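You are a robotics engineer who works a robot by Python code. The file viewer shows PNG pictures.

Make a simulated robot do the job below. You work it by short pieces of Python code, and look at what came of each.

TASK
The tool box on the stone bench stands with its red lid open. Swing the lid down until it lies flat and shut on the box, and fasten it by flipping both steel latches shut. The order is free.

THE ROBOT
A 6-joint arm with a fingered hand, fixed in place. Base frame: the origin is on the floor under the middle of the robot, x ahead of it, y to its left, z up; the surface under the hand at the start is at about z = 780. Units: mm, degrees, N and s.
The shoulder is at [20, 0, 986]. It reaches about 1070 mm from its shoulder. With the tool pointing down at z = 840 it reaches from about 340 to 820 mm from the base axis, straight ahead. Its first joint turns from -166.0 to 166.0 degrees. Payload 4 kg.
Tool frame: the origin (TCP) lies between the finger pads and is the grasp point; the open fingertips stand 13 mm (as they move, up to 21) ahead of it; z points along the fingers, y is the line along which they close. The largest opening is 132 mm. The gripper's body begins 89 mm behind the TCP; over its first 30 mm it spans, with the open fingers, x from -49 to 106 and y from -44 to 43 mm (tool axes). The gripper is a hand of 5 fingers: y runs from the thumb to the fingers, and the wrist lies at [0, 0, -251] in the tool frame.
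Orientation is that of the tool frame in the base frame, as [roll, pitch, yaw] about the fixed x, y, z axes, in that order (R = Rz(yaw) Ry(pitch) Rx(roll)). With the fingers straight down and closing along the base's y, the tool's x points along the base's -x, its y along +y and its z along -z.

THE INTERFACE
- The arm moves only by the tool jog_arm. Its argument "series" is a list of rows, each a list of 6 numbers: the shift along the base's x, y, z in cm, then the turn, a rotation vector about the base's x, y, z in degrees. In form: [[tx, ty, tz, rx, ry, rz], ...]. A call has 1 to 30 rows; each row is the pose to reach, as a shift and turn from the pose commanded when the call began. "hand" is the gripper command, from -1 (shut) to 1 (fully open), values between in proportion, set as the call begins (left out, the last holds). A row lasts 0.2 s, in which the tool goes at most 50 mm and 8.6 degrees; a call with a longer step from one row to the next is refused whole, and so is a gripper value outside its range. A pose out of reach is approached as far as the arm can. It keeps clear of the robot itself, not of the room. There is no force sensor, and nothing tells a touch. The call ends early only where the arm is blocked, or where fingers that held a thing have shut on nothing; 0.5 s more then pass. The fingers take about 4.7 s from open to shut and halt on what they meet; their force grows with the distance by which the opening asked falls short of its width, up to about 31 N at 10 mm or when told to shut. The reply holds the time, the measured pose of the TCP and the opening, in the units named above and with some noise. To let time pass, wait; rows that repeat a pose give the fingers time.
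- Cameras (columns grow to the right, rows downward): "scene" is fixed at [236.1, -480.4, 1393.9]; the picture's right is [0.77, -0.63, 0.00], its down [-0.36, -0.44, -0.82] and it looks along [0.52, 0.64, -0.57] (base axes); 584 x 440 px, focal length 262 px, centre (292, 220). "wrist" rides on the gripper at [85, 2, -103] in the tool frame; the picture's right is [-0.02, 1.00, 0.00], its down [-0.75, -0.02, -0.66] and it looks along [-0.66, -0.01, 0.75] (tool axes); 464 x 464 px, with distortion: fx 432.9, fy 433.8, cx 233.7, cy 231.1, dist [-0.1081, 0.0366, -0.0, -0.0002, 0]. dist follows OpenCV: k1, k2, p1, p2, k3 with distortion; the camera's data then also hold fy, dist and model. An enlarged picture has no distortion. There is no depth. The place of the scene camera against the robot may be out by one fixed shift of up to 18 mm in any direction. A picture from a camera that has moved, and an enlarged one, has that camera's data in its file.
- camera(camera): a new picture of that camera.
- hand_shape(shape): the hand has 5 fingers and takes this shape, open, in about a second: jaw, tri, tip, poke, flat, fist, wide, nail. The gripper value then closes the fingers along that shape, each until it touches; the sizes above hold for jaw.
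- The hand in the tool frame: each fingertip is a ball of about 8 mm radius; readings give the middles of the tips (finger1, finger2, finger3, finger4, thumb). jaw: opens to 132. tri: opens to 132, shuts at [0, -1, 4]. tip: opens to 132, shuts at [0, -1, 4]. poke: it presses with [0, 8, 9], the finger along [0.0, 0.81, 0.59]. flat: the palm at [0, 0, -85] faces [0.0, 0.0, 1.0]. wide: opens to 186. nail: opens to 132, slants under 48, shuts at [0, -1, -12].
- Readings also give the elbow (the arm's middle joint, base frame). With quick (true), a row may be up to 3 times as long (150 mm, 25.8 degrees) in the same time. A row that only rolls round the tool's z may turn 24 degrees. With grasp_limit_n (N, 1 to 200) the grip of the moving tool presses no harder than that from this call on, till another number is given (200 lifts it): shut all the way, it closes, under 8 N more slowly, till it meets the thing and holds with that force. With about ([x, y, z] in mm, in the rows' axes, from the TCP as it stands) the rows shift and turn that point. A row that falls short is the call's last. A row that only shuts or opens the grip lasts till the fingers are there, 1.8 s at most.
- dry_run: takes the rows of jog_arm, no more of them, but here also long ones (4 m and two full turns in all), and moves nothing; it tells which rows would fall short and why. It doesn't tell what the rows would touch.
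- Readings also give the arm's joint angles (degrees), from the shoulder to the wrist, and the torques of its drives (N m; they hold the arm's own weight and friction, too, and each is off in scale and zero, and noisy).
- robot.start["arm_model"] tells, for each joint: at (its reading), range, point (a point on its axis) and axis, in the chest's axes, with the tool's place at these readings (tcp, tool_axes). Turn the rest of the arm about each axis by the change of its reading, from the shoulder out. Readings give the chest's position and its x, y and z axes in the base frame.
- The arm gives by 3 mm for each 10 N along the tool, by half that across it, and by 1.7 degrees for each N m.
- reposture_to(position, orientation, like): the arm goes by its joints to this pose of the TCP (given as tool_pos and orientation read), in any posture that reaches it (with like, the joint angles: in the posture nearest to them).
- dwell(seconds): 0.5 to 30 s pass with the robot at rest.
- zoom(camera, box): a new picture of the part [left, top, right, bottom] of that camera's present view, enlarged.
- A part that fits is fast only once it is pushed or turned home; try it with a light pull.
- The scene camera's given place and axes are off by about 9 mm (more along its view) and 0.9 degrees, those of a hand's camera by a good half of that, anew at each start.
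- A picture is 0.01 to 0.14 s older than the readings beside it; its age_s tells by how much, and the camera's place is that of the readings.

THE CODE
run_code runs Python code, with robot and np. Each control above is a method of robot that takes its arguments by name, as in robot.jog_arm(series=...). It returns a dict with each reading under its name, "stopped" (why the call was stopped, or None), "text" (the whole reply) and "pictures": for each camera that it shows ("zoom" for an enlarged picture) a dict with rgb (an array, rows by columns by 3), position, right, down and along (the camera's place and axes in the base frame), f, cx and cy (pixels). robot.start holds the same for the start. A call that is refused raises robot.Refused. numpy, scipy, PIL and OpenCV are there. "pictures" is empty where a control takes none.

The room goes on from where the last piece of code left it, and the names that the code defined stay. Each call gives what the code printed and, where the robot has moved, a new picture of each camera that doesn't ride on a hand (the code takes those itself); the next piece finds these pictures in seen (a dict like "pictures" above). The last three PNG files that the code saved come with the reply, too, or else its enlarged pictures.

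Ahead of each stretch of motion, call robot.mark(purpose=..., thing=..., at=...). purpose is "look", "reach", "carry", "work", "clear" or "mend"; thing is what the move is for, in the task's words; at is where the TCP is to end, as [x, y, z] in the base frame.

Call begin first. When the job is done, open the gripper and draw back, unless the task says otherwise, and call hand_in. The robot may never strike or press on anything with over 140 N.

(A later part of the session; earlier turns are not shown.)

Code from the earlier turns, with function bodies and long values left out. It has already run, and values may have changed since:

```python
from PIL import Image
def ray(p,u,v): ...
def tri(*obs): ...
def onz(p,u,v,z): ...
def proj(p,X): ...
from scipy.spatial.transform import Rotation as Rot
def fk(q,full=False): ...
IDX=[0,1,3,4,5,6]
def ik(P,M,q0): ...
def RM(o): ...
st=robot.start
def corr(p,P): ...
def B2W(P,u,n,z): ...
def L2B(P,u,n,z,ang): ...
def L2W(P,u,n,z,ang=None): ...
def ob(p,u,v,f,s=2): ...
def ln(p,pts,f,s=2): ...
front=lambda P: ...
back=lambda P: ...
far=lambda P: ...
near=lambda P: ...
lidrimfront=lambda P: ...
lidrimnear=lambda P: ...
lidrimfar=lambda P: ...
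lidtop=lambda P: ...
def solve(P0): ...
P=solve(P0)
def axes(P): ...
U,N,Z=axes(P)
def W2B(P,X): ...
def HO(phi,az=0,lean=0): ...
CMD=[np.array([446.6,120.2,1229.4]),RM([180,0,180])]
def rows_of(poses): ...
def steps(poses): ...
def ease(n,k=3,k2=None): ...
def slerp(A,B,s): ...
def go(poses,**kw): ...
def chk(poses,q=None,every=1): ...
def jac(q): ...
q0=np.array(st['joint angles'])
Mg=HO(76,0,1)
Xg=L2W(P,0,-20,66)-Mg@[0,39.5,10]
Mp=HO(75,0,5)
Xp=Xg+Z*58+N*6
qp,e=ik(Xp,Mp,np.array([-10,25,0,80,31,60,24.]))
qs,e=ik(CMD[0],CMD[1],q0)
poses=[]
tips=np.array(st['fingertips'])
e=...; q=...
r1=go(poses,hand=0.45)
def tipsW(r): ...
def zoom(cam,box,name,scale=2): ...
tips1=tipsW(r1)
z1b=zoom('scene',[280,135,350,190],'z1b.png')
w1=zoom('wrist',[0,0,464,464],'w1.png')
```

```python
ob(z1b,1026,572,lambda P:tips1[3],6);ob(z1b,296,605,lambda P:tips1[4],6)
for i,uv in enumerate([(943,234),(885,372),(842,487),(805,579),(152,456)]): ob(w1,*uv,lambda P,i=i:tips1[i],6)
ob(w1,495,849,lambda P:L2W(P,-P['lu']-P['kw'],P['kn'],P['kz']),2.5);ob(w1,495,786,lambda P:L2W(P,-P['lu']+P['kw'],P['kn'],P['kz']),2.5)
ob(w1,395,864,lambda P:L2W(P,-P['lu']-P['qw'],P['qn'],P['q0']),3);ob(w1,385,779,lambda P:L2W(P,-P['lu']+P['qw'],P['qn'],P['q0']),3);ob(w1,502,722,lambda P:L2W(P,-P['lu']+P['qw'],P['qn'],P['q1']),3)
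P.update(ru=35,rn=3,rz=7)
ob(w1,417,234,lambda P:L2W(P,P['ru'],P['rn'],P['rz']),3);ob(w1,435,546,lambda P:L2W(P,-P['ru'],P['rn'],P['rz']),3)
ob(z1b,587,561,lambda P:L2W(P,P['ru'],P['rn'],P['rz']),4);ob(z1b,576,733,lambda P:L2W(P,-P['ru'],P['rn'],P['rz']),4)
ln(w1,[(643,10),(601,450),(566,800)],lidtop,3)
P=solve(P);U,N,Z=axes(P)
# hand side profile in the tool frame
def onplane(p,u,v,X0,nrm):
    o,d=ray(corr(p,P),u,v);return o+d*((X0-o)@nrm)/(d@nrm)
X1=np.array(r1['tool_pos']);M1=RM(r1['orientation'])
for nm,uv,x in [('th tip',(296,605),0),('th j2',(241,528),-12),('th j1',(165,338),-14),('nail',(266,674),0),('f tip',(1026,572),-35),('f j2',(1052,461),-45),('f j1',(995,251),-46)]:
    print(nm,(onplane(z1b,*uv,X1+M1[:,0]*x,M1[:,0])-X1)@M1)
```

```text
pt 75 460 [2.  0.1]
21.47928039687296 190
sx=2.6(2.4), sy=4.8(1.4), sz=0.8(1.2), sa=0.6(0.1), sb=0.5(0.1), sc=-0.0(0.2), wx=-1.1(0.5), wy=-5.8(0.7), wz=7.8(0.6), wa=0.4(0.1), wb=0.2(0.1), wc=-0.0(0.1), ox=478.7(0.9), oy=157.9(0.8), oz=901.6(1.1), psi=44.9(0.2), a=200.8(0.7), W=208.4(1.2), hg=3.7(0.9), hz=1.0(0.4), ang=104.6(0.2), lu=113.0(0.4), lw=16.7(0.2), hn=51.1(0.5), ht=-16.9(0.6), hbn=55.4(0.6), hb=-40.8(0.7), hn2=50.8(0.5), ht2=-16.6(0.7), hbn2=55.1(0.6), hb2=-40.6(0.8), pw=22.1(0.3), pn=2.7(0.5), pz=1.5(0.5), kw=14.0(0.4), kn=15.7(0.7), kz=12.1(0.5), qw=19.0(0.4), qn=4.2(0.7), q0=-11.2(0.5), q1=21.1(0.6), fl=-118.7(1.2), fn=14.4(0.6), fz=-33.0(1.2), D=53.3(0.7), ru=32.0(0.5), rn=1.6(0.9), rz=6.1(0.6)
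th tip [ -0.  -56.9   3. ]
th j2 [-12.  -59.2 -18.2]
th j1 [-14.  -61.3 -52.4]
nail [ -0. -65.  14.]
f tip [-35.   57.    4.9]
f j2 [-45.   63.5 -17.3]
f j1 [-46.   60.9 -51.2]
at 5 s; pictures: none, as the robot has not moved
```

```python
from scipy.interpolate import PchipInterpolator as PC
FT=np.array([0,37.,6.]);TT=np.array([0,-39.,3.])
Mg=HO(76,0,0);Xg=L2W(P,0,-22,65)-Mg@FT
down=[(CMD[0]+(Xg-CMD[0])*s-N*9*np.sin(np.pi*s),slerp(CMD[1],Mg,s)) for s in ease(6,1)]
def W2L(X,ang):
    b=W2B(P,X);a=np.radians(ang);hn=-P['W']-P['hg'];dn=b[1]-hn;dz=b[2]-P['hz']
    return np.array([b[0],hn+dn*np.cos(a)+dz*np.sin(a),P['hz']-dn*np.sin(a)+dz*np.cos(a)])
for X,M in down: print(W2L(X+M@FT,P['ang']),W2L(X+M@TT,P['ang']))
q=chk(down)
A=[8,25,50,70,90,104.6]
fphi=PC(A,[21,34,53,65,73,76]);fr=PC(A,[-30,-28,-24,-22,-22,-22]);fh=PC(A,[63.5,63.5,63,62,62,65])
def swing(a):
    M=HO(float(fphi(a)));return L2W(P,0,float(fr(a)),float(fh(a)),a)-M@FT,M
angs=104.6+(8-104.6)*ease(24,3,4)
sw=[swing(a) for a in angs]
for a,(X,M) in zip(angs,sw):
    q,e=ik(X,M,q);print(round(a,1),X,q,round(e,1),jac(q),'thumb lid',W2L(X+M@TT,a),'box',W2B(P,X+M@TT))
print(robot.dry_run(series=rows_of(down+sw))['text'])
```

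```text
[ 2.1 31.8 47.9] [  1.9  -3.  -19.7]
[ 1.7 21.2 56.6] [  1.5 -13.5 -11.1]
[ 1.2  9.8 62.7] [  1.1 -24.6  -5.1]
[ 0.7 -2.5 65.4] [  0.6 -36.6  -2.5]
[  0.2 -15.4  65.5] [  0.2 -49.3  -2.6]
[  0. -22.  65.] [ -0.  -55.8  -3.1]
0 [ 678.9  -40.5 1123. ] [-2.  27.3  0.  70.1 20.7 67.7 26.3] 0.0
1 [ 682.7  -44.8 1110.6] [-2.  28.6  0.  70.  21.9 67.3 25.4] 0.0
2 [ 684.5  -47.2 1098.2] [-2.1 29.5  0.  70.3 22.9 66.7 24.7] 0.0
3 [ 683.9  -47.2 1085.8] [-2.4 30.2  0.  71.1 23.8 66.  24.5] 0.0
4 [ 681.4  -45.1 1073.4] [-2.9 30.6  0.  72.5 24.6 65.1 24.6] 0.0
5 [ 679.7  -43.7 1067.2] [-3.2 30.7  0.  73.2 24.9 64.6 24.7] 0.0
103.4 [ 676.9  -41.  1069.5] [-3.6 30.2  0.  73.7 25.2 64.5 24.8] 0.0 -0.23 thumb lid [ -0.  -54.5  -4.1] box [  -0.  -243.8  155.4]
101.1 [ 671.5  -35.5 1073.6] [-4.3 29.3  0.  74.7 25.9 64.1 24.9] 0.0 -0.233 thumb lid [  0.  -52.1  -5.9] box [   0.  -236.1  159.3]
97.5 [ 663.1  -27.1 1079. ] [-5.5 27.9  0.  76.4 26.9 63.4 25.2] 0.0 -0.238 thumb lid [  0.  -48.6  -8.2] box [   0.  -224.4  164.3]
92.8 [ 651.9  -15.8 1084.9] [-7.3 26.   0.  78.8 28.3 62.1 25.8] 0.0 -0.248 thumb lid [ -0.  -44.  -10.6] box [  -0.  -208.8  169.4]
88.1 [ 640.9   -4.8 1089.2] [-9.1 24.3  0.  81.4 29.8 60.5 26.4] 0.0 -0.26 thumb lid [  0.  -39.6 -12. ] box [   0.  -193.5  172.9]
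83.4 [ 629.7    6.4 1092. ] [-11.2  22.6   0.   84.2  31.4  58.5  27.2] 0.0 -0.275 thumb lid [  0.  -35.6 -12.8] box [   0.  -178.1  174.7]
78.7 [ 618.4   17.7 1093.3] [-13.6  20.9   0.   87.1  33.3  56.1  28.3] 0.0 -0.292 thumb lid [ -0.  -31.9 -13.4] box [  -0.  -162.6  174.9]
74.0 [ 607.1   29.1 1093.2] [-16.1  19.4   0.   90.2  35.2  53.4  29.6] 0.0 -0.311 thumb lid [ -0.  -28.4 -13.8] box [  -0.  -147.2  173.4]
69.3 [ 595.8   40.5 1091.6] [-18.8  18.1   0.   93.4  37.3  50.6  31.1] 0.0 -0.33 thumb lid [  0.  -25.1 -14. ] box [   0.  -131.9  170.5]
64.5 [ 584.7   51.5 1088.4] [-21.7  17.    0.   96.6  39.5  47.5  32.9] 0.0 -0.349 thumb lid [ -0.  -22.4 -13.9] box [  -0.  -117.2  165.8]
59.8 [ 574.1   62.2 1083.5] [-24.8  16.2   0.   99.8  41.8  44.1  35.1] 0.0 -0.369 thumb lid [ -0.  -20.3 -13.6] box [  -0.  -103.2  159.4]
55.1 [ 563.9   72.4 1077.3] [-28.1  15.8   0.  103.1  44.3  40.7  37.5] 0.0 -0.388 thumb lid [ -0.  -18.7 -13.2] box [ -0.  -89.9 151.6]
50.4 [ 554.    82.3 1069.8] [-31.3  15.7   0.  106.3  46.9  37.2  40.3] 0.0 -0.406 thumb lid [ -0.  -17.2 -12.8] box [ -0.  -77.3 142.4]
45.7 [ 544.6   91.8 1061. ] [-34.7  16.1   0.  109.4  49.6  33.8  43.5] 0.0 -0.421 thumb lid [  0.  -15.9 -12.4] box [  0.  -65.5 132. ]
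41.0 [ 535.9  100.5 1051. ] [-38.   17.    0.  112.5  52.4  30.5  47.1] 0.0 -0.435 thumb lid [ -0.  -15.1 -12.1] box [ -0.  -54.8 120.3]
36.3 [ 527.8  108.6 1039.9] [-41.2  18.5   0.  115.4  55.4  27.2  51.1] 0.0 -0.446 thumb lid [  0.  -14.5 -11.8] box [  0.  -45.3 107.6]
31.6 [ 520.4  116.1 1027.8] [-44.3  20.5   0.  118.1  58.3  24.3  55.3] 0.0 -0.454 thumb lid [  0.  -14.  -11.5] box [  0.  -36.8  94. ]
26.8 [ 513.6  122.8 1015. ] [-47.2  23.    0.  120.5  61.3  21.8  59.8] 0.0 -0.459 thumb lid [  0.  -13.4 -11.2] box [  0.  -29.4  79.8]
22.1 [ 507.5  129.  1001.5] [-49.7  25.9   0.  122.5  64.   19.7  64.4] 0.0 -0.462 thumb lid [ -0.  -12.6 -10.9] box [ -0.  -22.9  65.1]
17.4 [502.2 134.3 987.4] [-52.   29.3   0.  124.3  66.8  17.9  69. ] 0.0 -0.463 thumb lid [ -0.  -11.8 -10.6] box [ -0.  -17.5  49.9]
13.7 [498.5 138.  975.6] [-53.6  32.3   0.  125.4  68.9  16.8  72.8] 0.0 -0.462 thumb lid [  0.  -11.1 -10.3] box [  0.  -14.1  37.5]
10.8 [496.  140.5 966.6] [-54.6  34.7   0.  126.1  70.5  16.   75.5] 0.0 -0.461 thumb lid [  0.  -10.5 -10.1] box [  0. -12.  28.]
8.9 [494.6 141.9 960.6] [-55.3  36.3   0.  126.5  71.6  15.6  77.3] 0.0 -0.46 thumb lid [ -0.  -10.2 -10. ] box [ -0.  -10.9  21.6]
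8.0 [493.9 142.6 957.5] [-55.6  37.2   0.  126.6  72.1  15.4  78.2] 0.0 -0.46 thumb lid [ -0.  -10.   -9.9] box [ -0.  -10.4  18.4]
every row is in reach
fingertips at the last pose, as now bent (base frame): [[537.0, 148.0, 1008.0], [521.0, 132.0, 1008.0], [504.0, 115.0, 1008.0], [487.0, 99.0, 1008.0], [482.0, 154.0, 903.0]]
at 5 s; pictures: scene
```

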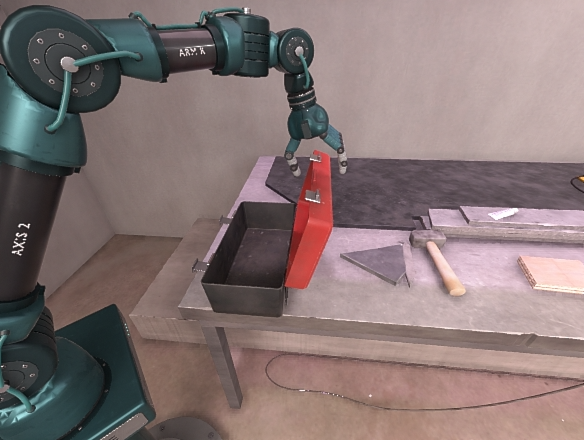

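```python
robot.mark(purpose='reach',thing='red lid of the tool box',at=[float(v) for v in Xg])
r2=go(down,hand=-0.12)
z2=zoom('scene',[260,115,370,225],'z2.png')
w2=zoom('wrist',[0,0,464,464],'w2.png')
print([W2L(t,P['ang']) for t in tipsW(r2)])
```

```text
time_s: 6.4
tool_pos: [679.7, -44.6, 1069.0]
orientation: [166.0, -0.3, 44.8]
finger_gap: 51.4
shape: jaw
fingertips: [[35.0, 34.3, 4.8], [12.3, 33.9, 5.0], [-12.3, 34.6, 5.2], [-35.2, 33.9, 5.0], [0.1, -33.9, 2.1]]
joint angles: [-2.9, 30.6, 0.0, 73.3, 24.2, 64.5, 25.2]
joint torques: [-0.45, -28.7, 0.57, -10.36, 0.08, -0.32, 0.1]
elbow: [284.2, 14.4, 1356.5]
joints allow a turn about the tool's z of: [140.0, -190.0]
chest position: [0.4, 0.3, 985.3]
chest axes: [[1.0, 0.0, 0.0], [0.0, 1.0, 0.0], [0.0, 0.0, 1.0]]
stopped None err [-0.  -0.9  1.8] [ 0.2 -0.2 -0.1]
[array([ 34.3, -20.2,  62.2]), array([ 11.6, -20.7,  61.9]), array([-13. , -20.6,  62.6]), array([-35.9, -20.9,  61.9]), array([ -0.4, -50.7,   1. ])]
at 6 s; pictures: scene, z2.png, w2.png
```

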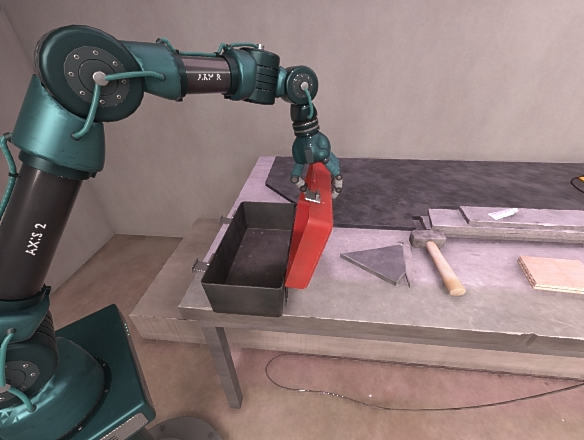

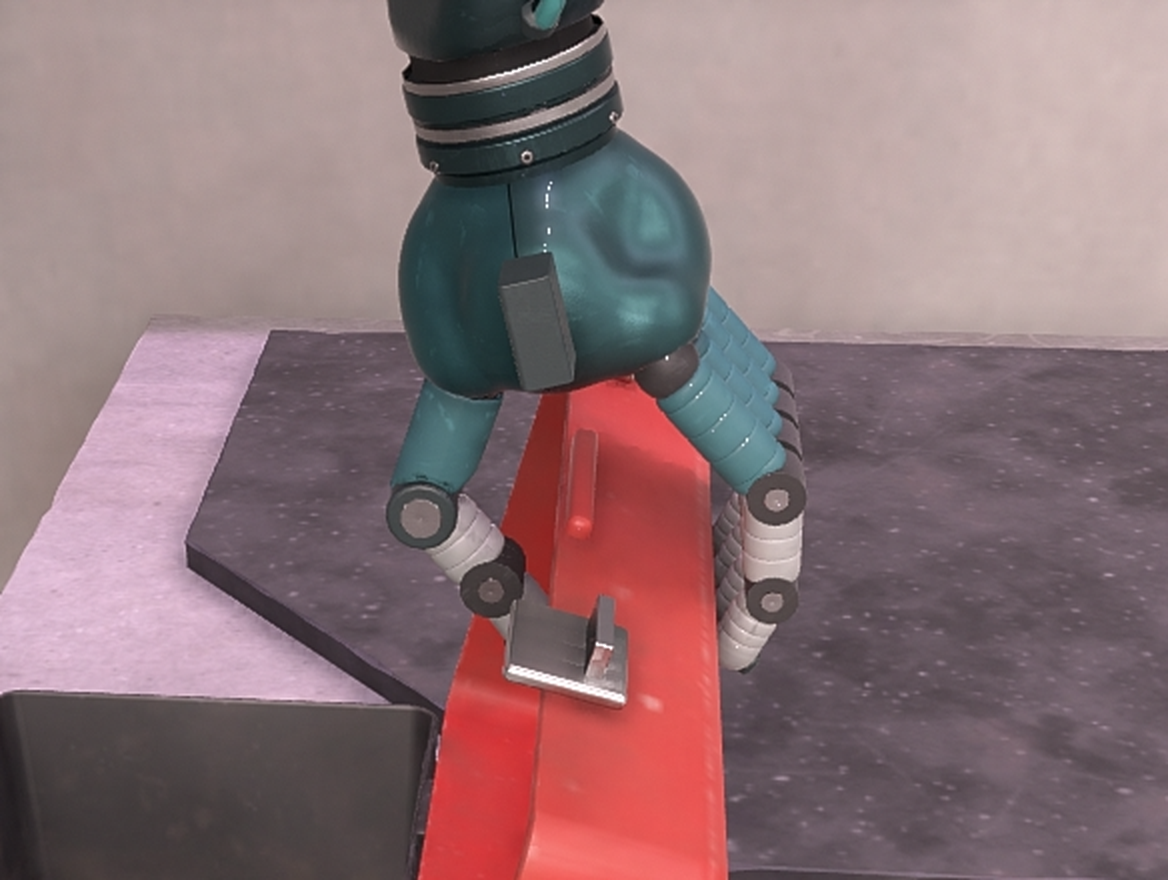

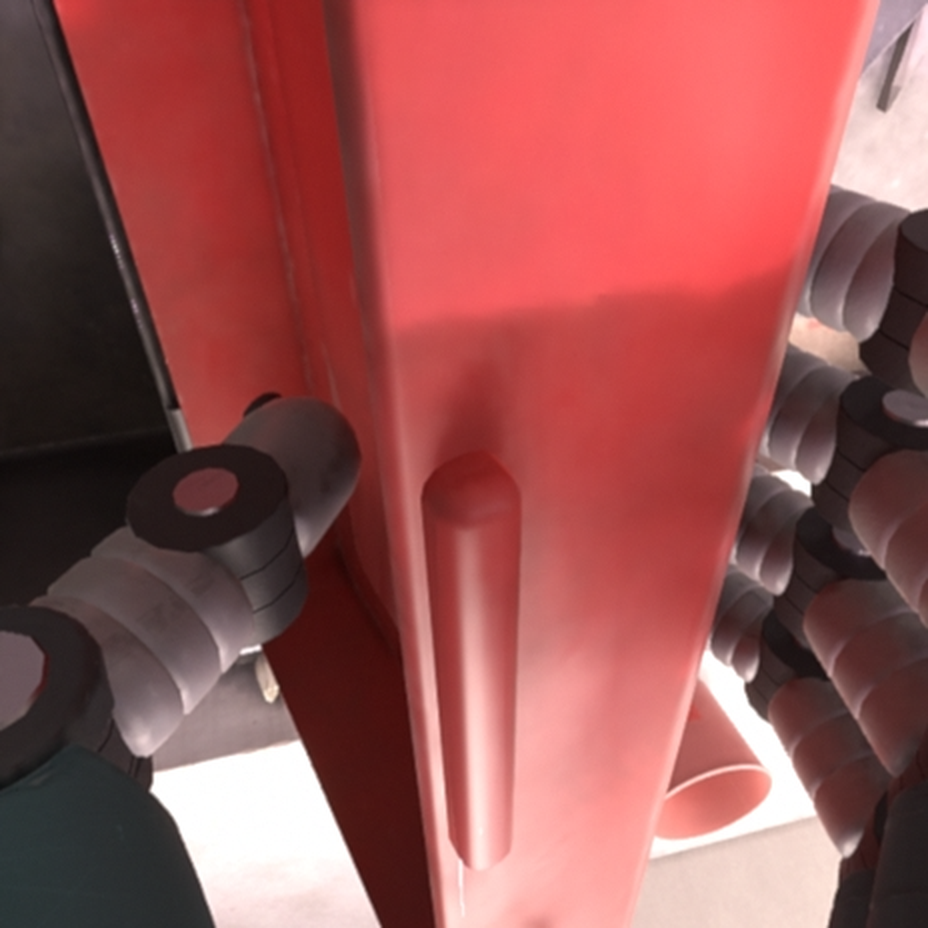

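```python
rr=robot.camera(camera='wrist');print(rr['text'])
w2b=zoom('wrist',[0,0,464,464],'w2b.png')
```

```text
taken
at 6 s; pictures: w2b.png
```

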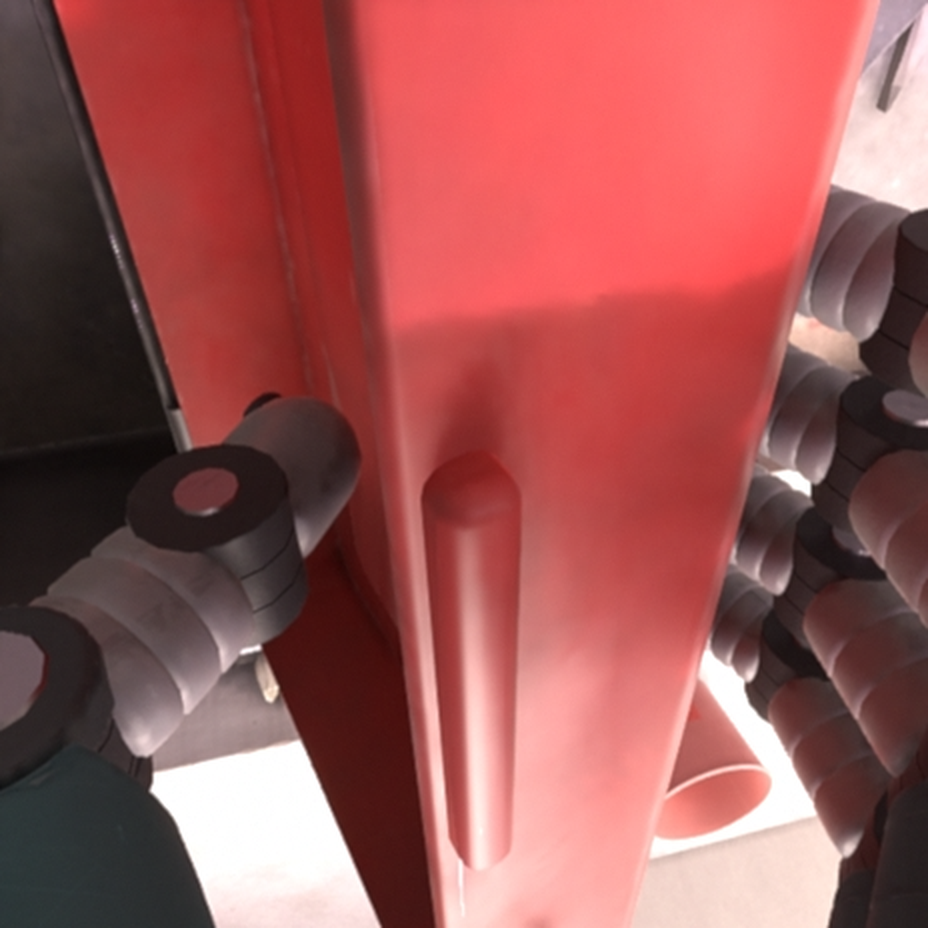

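```python
print(proj(corr(z2,P),L2W(P,-P['lu']-P['kw'],P['kn'],P['kz'])))
robot.mark(purpose='work',thing='red lid of the tool box',at=[float(v) for v in sw[-1][0]])
r3=go(sw,hand=-0.05)
z3=zoom('scene',[170,160,320,325],'z3.png')
w3=zoom('wrist',[0,0,464,464],'w3.png')
print(W2B(P,tipsW(r3)))
```

```text
[604.4 645.8]
time_s: 11.8
tool_pos: [494.7, 141.9, 956.6]
orientation: [111.2, 0.0, 44.8]
finger_gap: 62.0
shape: jaw
fingertips: [[34.9, 39.9, 5.1], [12.3, 40.0, 4.9], [-12.0, 38.7, 4.5], [-34.6, 39.3, 5.2], [0.0, -40.1, 2.9]]
joint angles: [-55.4, 37.0, 0.0, 126.8, 71.9, 15.2, 78.2]
joint torques: [-1.13, -25.06, 0.67, -3.44, 2.96, -0.69, 0.27]
elbow: [192.7, 251.6, 1322.3]
joints allow a turn about the tool's z of: [90.0, -250.0]
chest position: [0.4, 0.3, 985.3]
chest axes: [[1.0, 0.0, 0.0], [0.0, 1.0, 0.0], [0.0, 0.0, 1.0]]
stopped None err [ 0.8 -0.7 -0.9] [ 0.1  0.1 -0.1]
[[ 34.9 -41.9  90.3]
 [ 12.3 -41.7  90.5]
 [-12.  -40.8  89.4]
 [-34.6 -41.7  89.7]
 [  0.1 -10.9  16.5]]
at 12 s; pictures: scene, z3.png, w3.png
```

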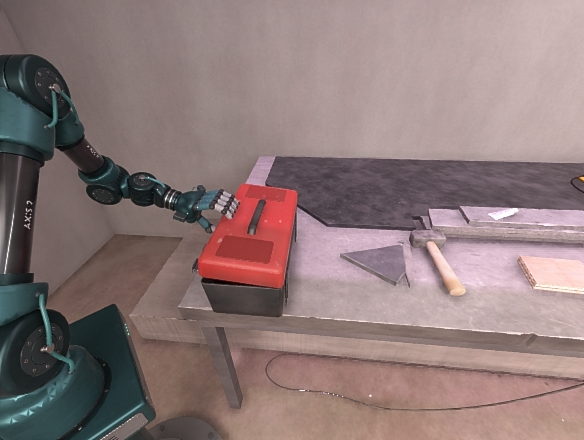

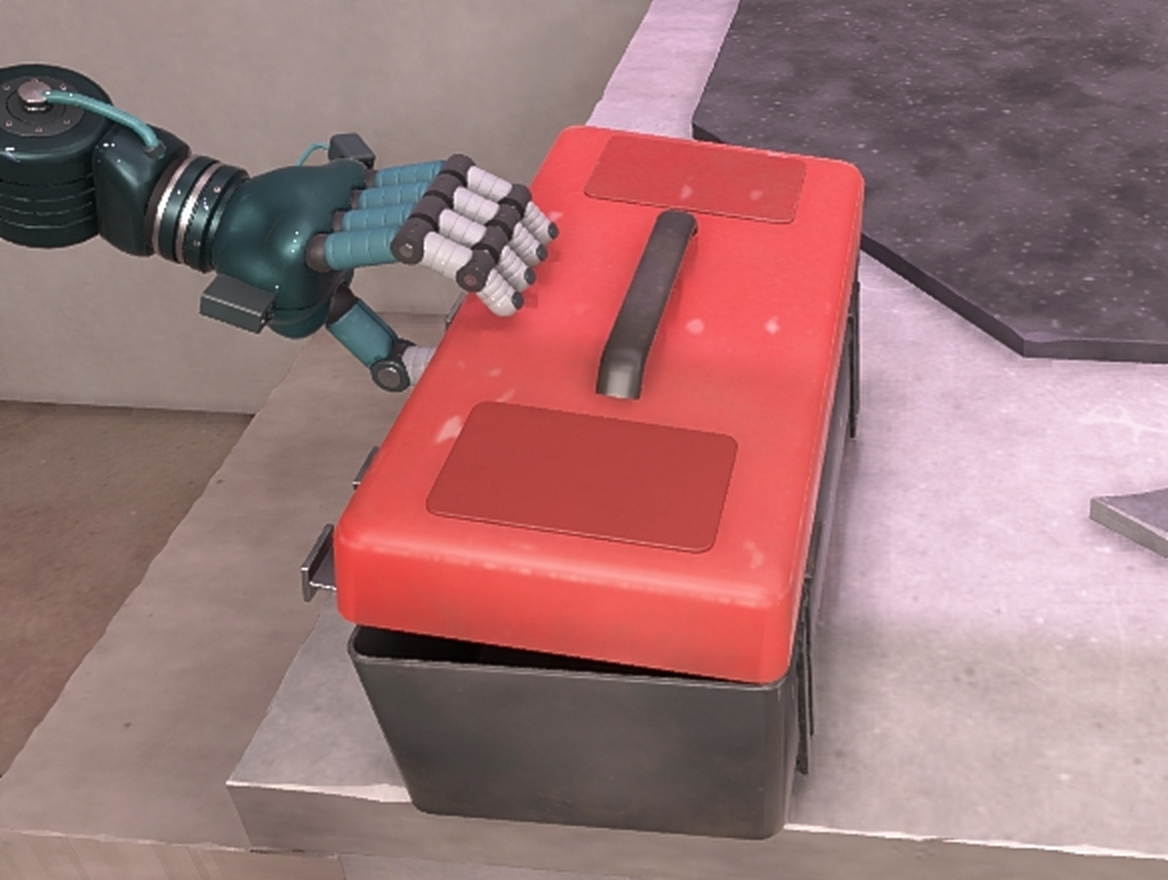

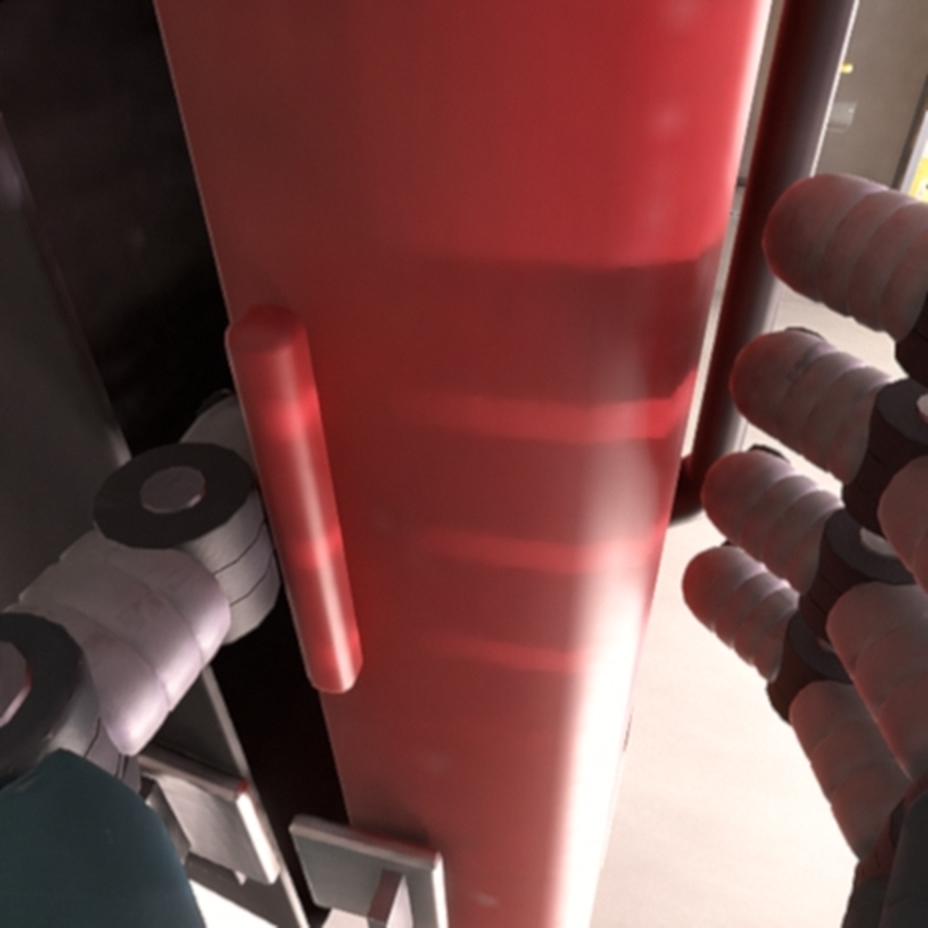

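```python
TT=np.array([0,-40.1,2.9]);M=HO(21)
path=[(-5,16),(1,14.5),(5.5,13.5),(9,13),(11.5,11),(13,6),(14,1),(17,-3),(24,-4)]
rel=[(B2W(P,0,n,z)-M@TT,M) for n,z in path]
robot.mark(purpose='work',thing='red lid of the tool box',at=[float(v) for v in rel[-1][0]])
r4=go(rel)
z4=zoom('scene',[170,170,320,325],'z4.png')
w4=zoom('wrist',[0,0,464,464],'w4.png')
w4b=zoom('wrist',[70,300,270,464],'w4b.png')
print(W2B(P,tipsW(r4)))
```

```text
time_s: 14.1
tool_pos: [470.2, 165.5, 935.7]
orientation: [111.2, 0.0, 44.8]
finger_gap: 61.6
shape: jaw
fingertips: [[34.9, 39.9, 5.1], [12.3, 40.0, 4.9], [-12.0, 38.7, 4.5], [-34.6, 39.3, 5.2], [0.0, -40.1, 2.9]]
joint angles: [-60.0, 39.7, 0.0, 127.2, 71.7, 18.4, 82.7]
joint torques: [-0.79, -25.87, 0.5, -3.47, 2.42, -0.13, 0.16]
elbow: [182.5, 278.9, 1312.9]
joints allow a turn about the tool's z of: [90.0, -250.0]
chest position: [0.4, 0.3, 985.3]
chest axes: [[1.0, 0.0, 0.0], [0.0, 1.0, 0.0], [0.0, 0.0, 1.0]]
stopped None err [ 0.3 -1.2 -0.4] [ 0.1  0.1 -0.1]
[[ 34.2  -7.9  69.4]
 [ 11.6  -7.7  69.6]
 [-12.7  -6.8  68.5]
 [-35.3  -7.6  68.8]
 [ -0.6  23.1  -4.4]]
at 14 s; pictures: scene, z4.png, w4.png, w4b.png
```

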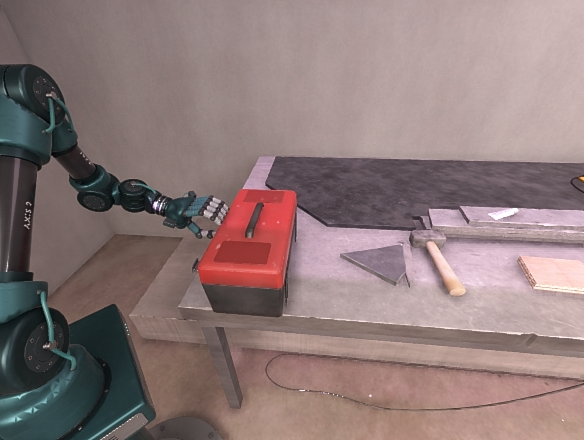

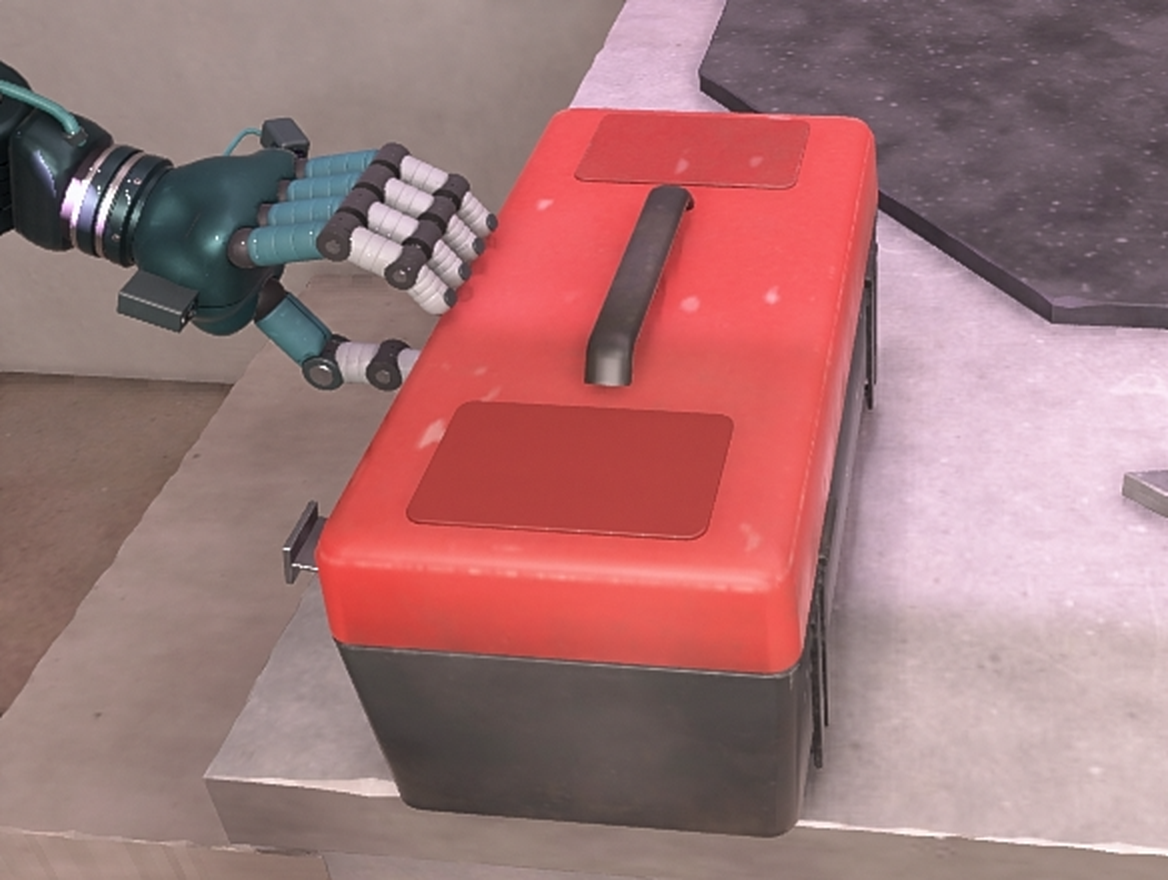

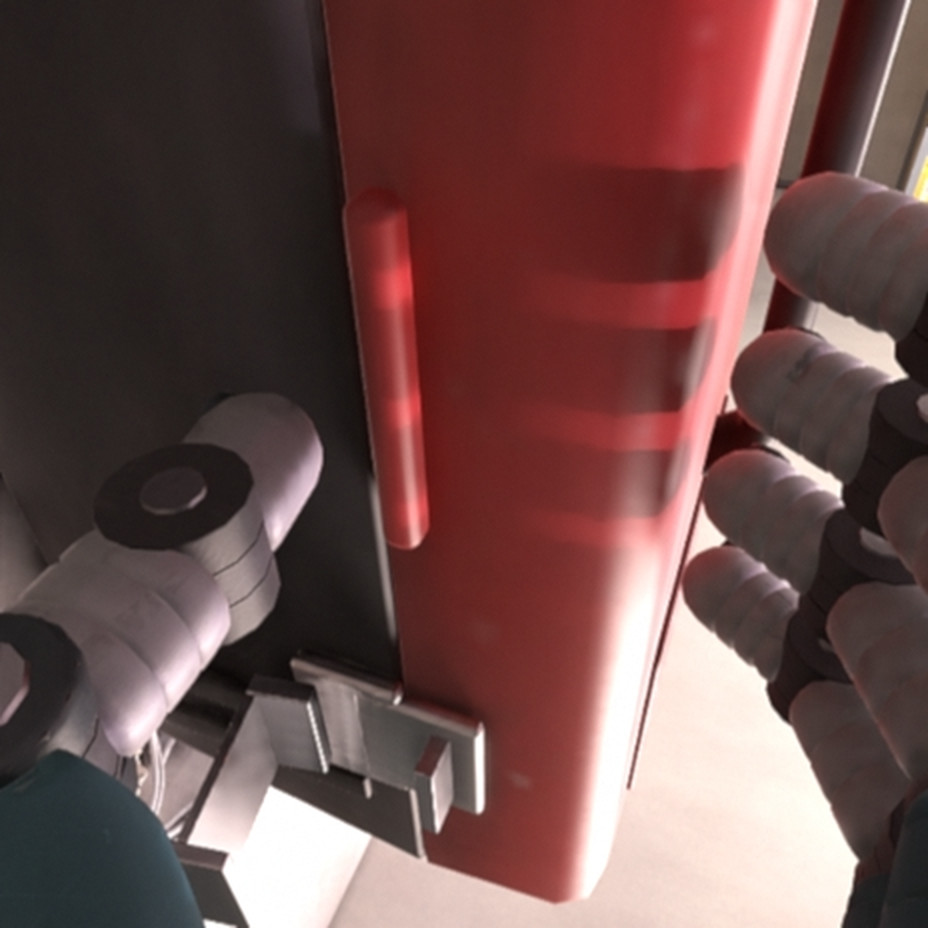

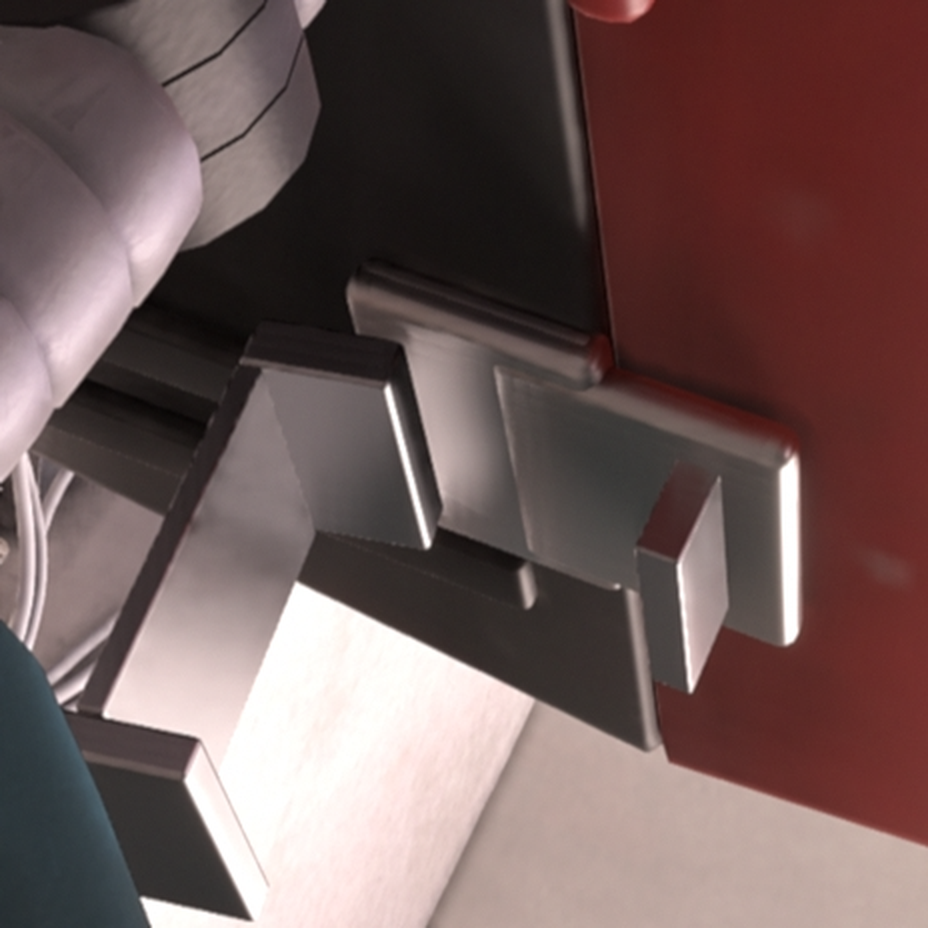

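```python
def prof(p,uu,pts):
    for nm,uv in pts: print(nm,W2B(P,onplane(p,*uv,B2W(P,uu,0,0),U)))
prof(w4b,-P['lu']+P['lw'],[('leg top out',(385,385)),('leg top in',(402,342)),('leg bot in',(260,322)),('root top',(262,369)),('root bot',(240,364)),('end top',(103,715)),('end bot',(78,709)),('hook top in',(200,738)),('hook top out',(185,780))])
prof(w4b,-P['lu']-P['lw'],[('leg top out',(427,548)),('root top',(316,532)),('hook top in',(267,887)),('hook top out',(252,920))])
prof(w4b,-P['lu']+P['kw'],[('keeper tip bot',(638,548)),('keeper tip top',(680,558)),('keeper root top',(720,476))])
prof(w4b,-P['lu']-P['kw'],[('keeper tip bot',(653,680)),('keeper tip top',(691,691))])
```

```text
leg top out [-96.3  12.6 -17.2]
leg top in [-96.3   7.3 -18.1]
leg bot in [-96.3  10.6 -33.9]
root top [-96.3  15.6 -30.5]
root bot [-96.3  15.9 -33. ]
end top [-96.3  52.4 -24. ]
end bot [-96.3  52.8 -26.5]
hook top in [-96.3  51.  -14.4]
hook top out [-96.3  54.6 -13.5]
leg top out [-129.7   12.9  -17. ]
root top [-129.7   15.8  -30.3]
hook top in [-129.7   51.4  -14.3]
hook top out [-129.7   54.7  -14. ]
keeper tip bot [-99.   18.5  14.7]
keeper tip top [-99.   17.9  19. ]
keeper root top [-99.    8.3  19.3]
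keeper tip bot [-127.    18.7   14.7]
keeper tip top [-127.    18.3   19. ]
at 14 s; pictures: none, as the robot has not moved
```

```python
from scipy.interpolate import CubicSpline
def spl(pts,ss):
    pts=np.array(pts,float);d=np.r_[0,np.cumsum(np.linalg.norm(np.diff(pts,axis=0),axis=1))]
    return CubicSpline(d/d[-1],pts,bc_type='natural')(ss)
Mn=HO(19,-7)
ss=ease(11,2)
pts=spl([(0,24,-4),(-16,46,-13),(-42,64,-32),(-72,70,-52),(-100,64,-61),(-113,52,-59)],ss)
tr=[]
for i,(s,b) in enumerate(zip(ss,pts)):
    g=min(120,62+(i+1)*58/11);M=slerp(CMD[1],Mn,s)
    X=B2W(P,*b)-M@[0,-g/2-9.5,3];tr.append((X,M))
    gs=min(120,62+max(0,i-1)*5.6)
    print(b,'fingers(slow)',W2B(P,X+M@[35,gs/2+8,5]),W2B(P,X+M@[-35,gs/2+8,5]),'thumb(slow)',W2B(P,X+M@[0,-gs/2-9.5,3]))
TT=np.array([0,-69.5,3])
def arc(uu,M,TT,piv=(9.8,-20.3),n=11):
    out=[]
    for th in 4+86*ease(n,1,2):
        t=np.radians(th);c=np.array(piv)+40.1*np.array([np.cos(t),np.sin(t)])-26.5*np.array([-np.sin(t),np.cos(t)])+[-2.5,-11.5]
        out.append((B2W(P,uu,*c)-M@TT,M))
    return out
ar=arc(-113,Mn,TT)
print([W2B(P,X+M@TT)[1:] for X,M in ar])
chk(tr+ar,every=2)
print(robot.dry_run(series=rows_of(tr+ar))['text'])
```

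```text
[-2.9 28.5 -5.5] fingers(slow) [31.9 -2.8 70.5] [-38.1  -2.5  70.5] thumb(slow) [-2.9 27.6 -3.1]
[-9.  37.3 -8.8] fingers(slow) [25.6  4.9 69.8] [-44.4   5.9  69.8] thumb(slow) [-9.  35.5 -3.8]
[-19.  49. -15.] fingers(slow) [15.2 14.5 68.8] [-54.8  16.4  68.8] thumb(slow) [-19.   47.2 -10.2]
[-30.4  58.  -23.2] fingers(slow) [ 3.2 21.5 65.8] [-66.8  24.3  65.8] thumb(slow) [-30.5  56.3 -18.6]
[-42.8  64.3 -32.6] fingers(slow) [-9.8 25.9 61.6] [-79.7  29.7  61.6] thumb(slow) [-42.9  62.7 -28.1]
[-55.8  68.3 -42.2] fingers(slow) [-23.4  27.9  57.3] [-93.2  32.6  57.4] thumb(slow) [-55.9  66.7 -37.8]
[-70.   69.9 -51. ] fingers(slow) [-38.3  27.7  53.8] [-108.1   33.4   53.8] thumb(slow) [-70.1  68.5 -46.8]
[-85.9  69.1 -58. ] fingers(slow) [-54.9  25.   52. ] [-124.6   31.6   52. ] thumb(slow) [-86.   67.6 -54. ]
[-100.9   63.4  -61. ] fingers(slow) [-70.7  17.5  54.3] [-140.3   25.1   54.3] thumb(slow) [-101.1   62.   -57.1]
[-109.2   56.1  -60. ] fingers(slow) [-79.5   8.5  60.6] [-149.1   16.8   60.6] thumb(slow) [-109.3   54.9  -56.2]
[-113.   52.  -59.] fingers(slow) [-83.8   2.7  66.8] [-153.3   11.2   66.8] thumb(slow) [-113.2   50.8  -55.4]
[array([ 50.9, -52.1]), array([ 53.5, -45. ]), array([ 55. , -37.5]), array([ 55.3, -29.9]), array([ 54.4, -22.4]), array([ 52.4, -15.1]), array([49.2, -8.2]), array([44.9, -1.9]), array([39.8,  3.6]), array([35.9,  6.8]), array([33.8,  8.3])]
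0 [465.3 167.1 937.5] [-60.6  39.7   0.  127.2  72.1  19.3  82.9] 0.0
2 [440.4 168.9 933.1] [-63.5  40.1   0.  129.   72.1  22.5  86.4] 0.0
4 [413.4 161.6 920.5] [-66.1  41.2   0.  132.3  70.8  25.1  92.1] 0.0
6 [390.7 145.  907.2] [-67.8  42.3   0.  136.2  68.7  26.3  98.4] 0.0
8 [373.9 117.3 902.3] [-68.   42.5   0.  141.2  66.5  26.1 104.2] 0.0
10 [374.1  99.3 909.3] [-66.6  41.4   0.  143.3  66.4  25.2 104.9] 0.0
12 [373.  100.4 923.4] [-66.9  39.2   0.  143.2  67.3  26.4 102.8] 0.0
14 [371.7 101.7 938.4] [-67.3  37.    0.  143.   68.4  27.6 100.4] 0.0
16 [373.8  99.6 953.2] [-66.9  34.9   0.  142.8  69.6  28.1  97.8] 0.0
18 [379.1  94.3 966.4] [-65.9  33.    0.  142.7  70.8  27.8  95.2] 0.0
20 [385.5  87.9 975.2] [-64.5  31.7   0.  142.6  71.5  27.   93.3] 0.0
21 [386.9  86.5 976.6] [-64.2  31.5   0.  142.6  71.7  26.8  93. ] 0.0
every row is in reach
fingertips at the last pose, as now bent (base frame): [[426.0, 93.0, 1013.0], [407.0, 79.0, 1013.0], [388.0, 65.0, 1012.0], [370.0, 50.0, 1012.0], [381.0, 94.0, 937.0]]
at 14 s; pictures: scene
```

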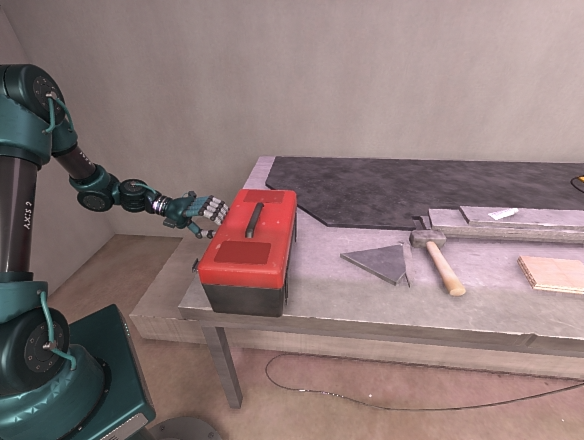

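```python
robot.mark(purpose='reach',thing='near steel latch',at=[float(v) for v in tr[-1][0]])
r5=go(tr,hand=0.82)
z5=zoom('scene',[140,215,240,300],'z5.png')
w5=zoom('wrist',[0,0,464,464],'w5.png')
w5b=zoom('wrist',[0,80,220,300],'w5b.png')
print(W2B(P,tipsW(r5)))
```

```text
time_s: 16.8
tool_pos: [373.1, 100.6, 907.5]
orientation: [109.2, -0.1, 38.2]
finger_gap: 120.0
shape: jaw
fingertips: [[34.9, 67.8, 4.7], [12.1, 67.5, 4.8], [-11.7, 67.7, 4.7], [-34.9, 67.7, 4.7], [-0.9, -70.4, 2.9]]
joint angles: [-66.8, 41.4, 0.0, 143.5, 66.2, 25.0, 105.3]
joint torques: [0.57, -22.25, -0.04, 0.18, 2.26, 0.16, 0.2]
elbow: [150.4, 305.2, 1300.8]
joints allow a turn about the tool's z of: [60.0, -270.0]
chest position: [0.4, 0.3, 985.3]
chest axes: [[1.0, 0.0, 0.0], [0.0, 1.0, 0.0], [0.0, 0.0, 1.0]]
stopped None err [-1.   1.3 -1.8] [0.2 0.  0.3]
[[ -83.8    3.3   68.4]
 [-106.4    6.    68. ]
 [-130.1    8.8   68.2]
 [-153.1   11.5   68.2]
 [-113.6   54.3  -61.6]]
at 17 s; pictures: scene, z5.png, w5.png, w5b.png
```

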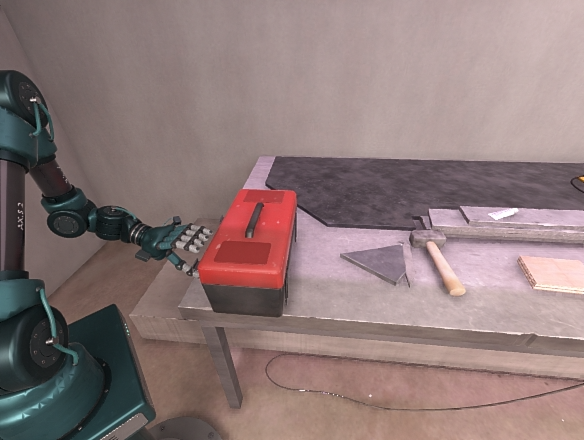

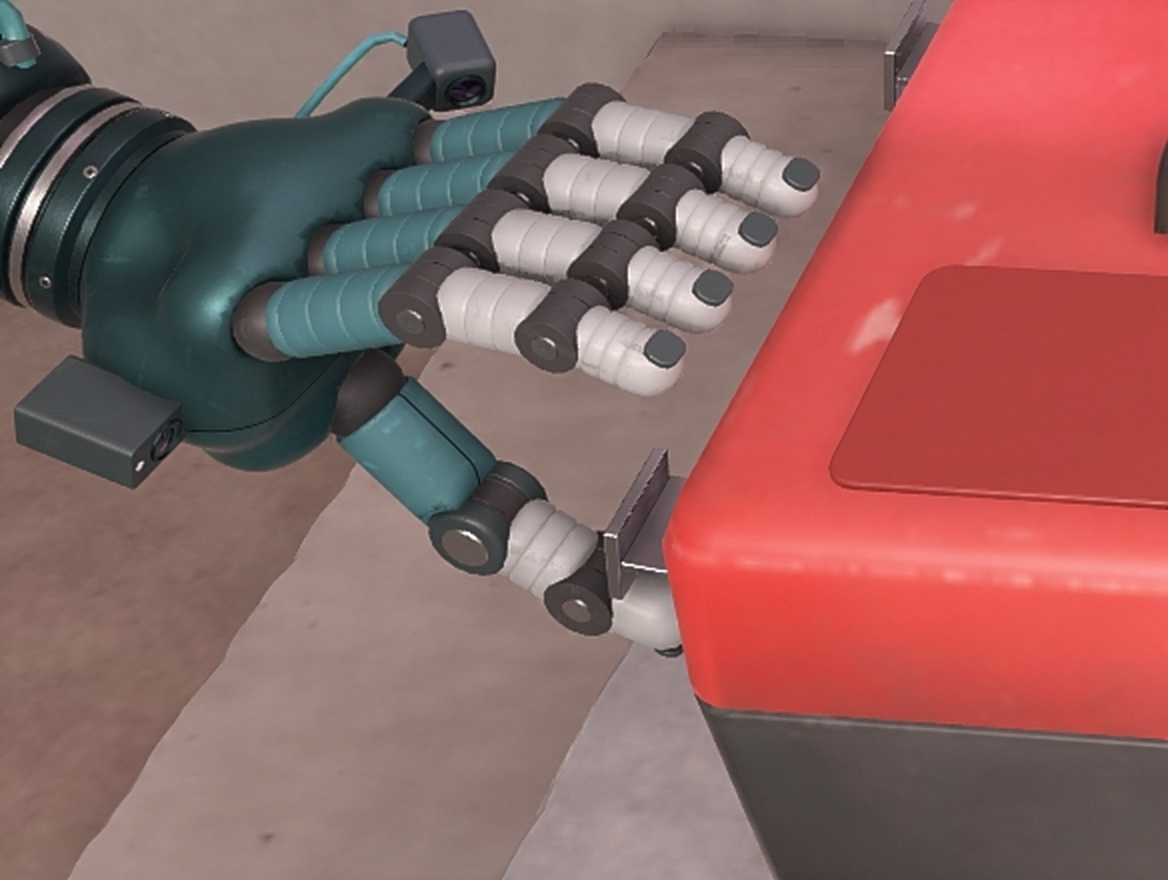

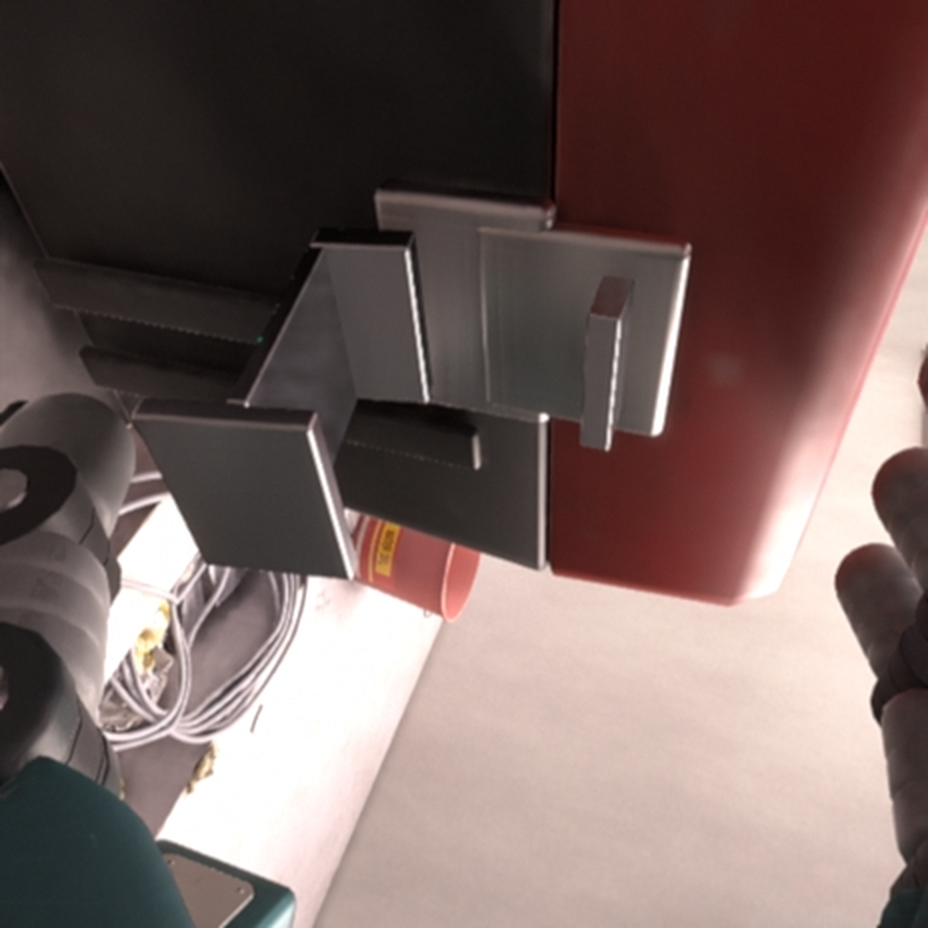

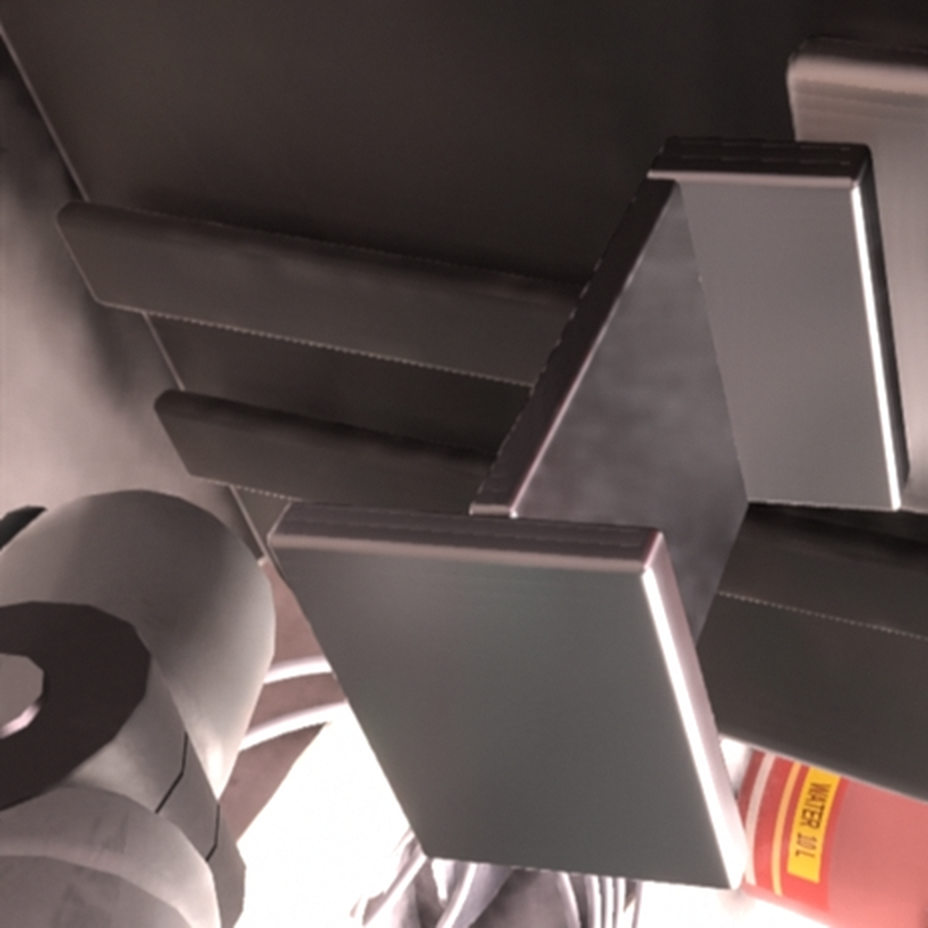

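```python
prof(w5b,-P['lu']+P['lw'],[('leg top out',(856,184)),('root top',(680,181)),('tab in',(290,504)),('tab out',(270,540)),('hook top in',(662,533)),('hook top out',(648,569))])
prof(w5b,-P['lu']-P['lw'],[('leg top out',(897,508)),('tab out',(427,856)),('hook top out',(734,888))])
prof(w5,-P['lu']+P['kw'],[('keeper tip bot',(589,315)),('keeper tip top',(619,318))])
for a,b in [((385,385),(856,184)),((262,369),(680,181)),((185,780),(648,569)),((252,920),(734,888))]:
    X,e=tri((corr(w4b,P),*a),(corr(w5b,P),*b));print(W2B(P,X),e)
```

```text
leg top out [-96.3  10.6 -17.3]
root top [-96.3  13.5 -30.8]
tab in [-96.3  53.3 -39. ]
tab out [-96.3  56.5 -38.2]
hook top in [-96.3  49.2 -14.5]
hook top out [-96.3  52.2 -13.9]
leg top out [-129.7   10.8  -17.4]
tab out [-129.7   56.8  -38.1]
hook top out [-129.7   52.5  -14.2]
keeper tip bot [-99.   16.5  14.1]
keeper tip top [-99.   16.1  18.5]
[-94.1  13.8 -15.9] [0.2, 0.2]
[-94.   16.7 -28.9] [0.2, 0.2]
[-92.3  55.7 -11.4] [0.2, 0.2]
[-123.7   56.1  -11.5] [0.1, 0.1]
at 17 s; pictures: none, as the robot has not moved
```

```python
TT=np.array([-0.5,-70.2,3])
ar=arc(-113,Mn,TT)+[(B2W(P,-113,n,z)-Mn@TT,Mn) for n,z in [(31.5,9),(30,9)]]
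robot.mark(purpose='work',thing='near steel latch',at=[float(v) for v in ar[-1][0]])
r6=go(ar)
z6=zoom('scene',[150,215,240,300],'z6.png')
w6=zoom('wrist',[0,0,464,464],'w6.png')
w6b=zoom('wrist',[0,100,220,320],'w6b.png')
print(W2B(P,tipsW(r6)))
```

```text
time_s: 19.9
tool_pos: [389.7, 84.4, 977.7]
orientation: [109.4, -0.1, 38.2]
finger_gap: 120.6
shape: jaw
fingertips: [[34.9, 67.8, 4.7], [12.1, 67.5, 4.8], [-11.7, 67.7, 4.7], [-34.9, 67.7, 4.7], [-0.3, -71.7, 2.8]]
joint angles: [-63.5, 30.9, 0.0, 142.8, 71.5, 26.0, 92.4]
joint torques: [0.79, -21.01, 0.24, -1.31, 2.75, -0.21, 0.13]
elbow: [141.6, 241.0, 1357.1]
joints allow a turn about the tool's z of: [80.0, -260.0]
chest position: [0.4, 0.3, 985.3]
chest axes: [[1.0, 0.0, 0.0], [0.0, 1.0, 0.0], [0.0, 0.0, 1.0]]
stopped None err [-0.5  0.5 -0.3] [0.4 0.2 0.3]
[[ -83.5  -20.1  138.5]
 [-106.1  -17.4  138.1]
 [-129.8  -14.6  138.3]
 [-152.8  -11.9  138.3]
 [-112.6   31.8    7.5]]
at 20 s; pictures: scene, z6.png, w6.png, w6b.png
```

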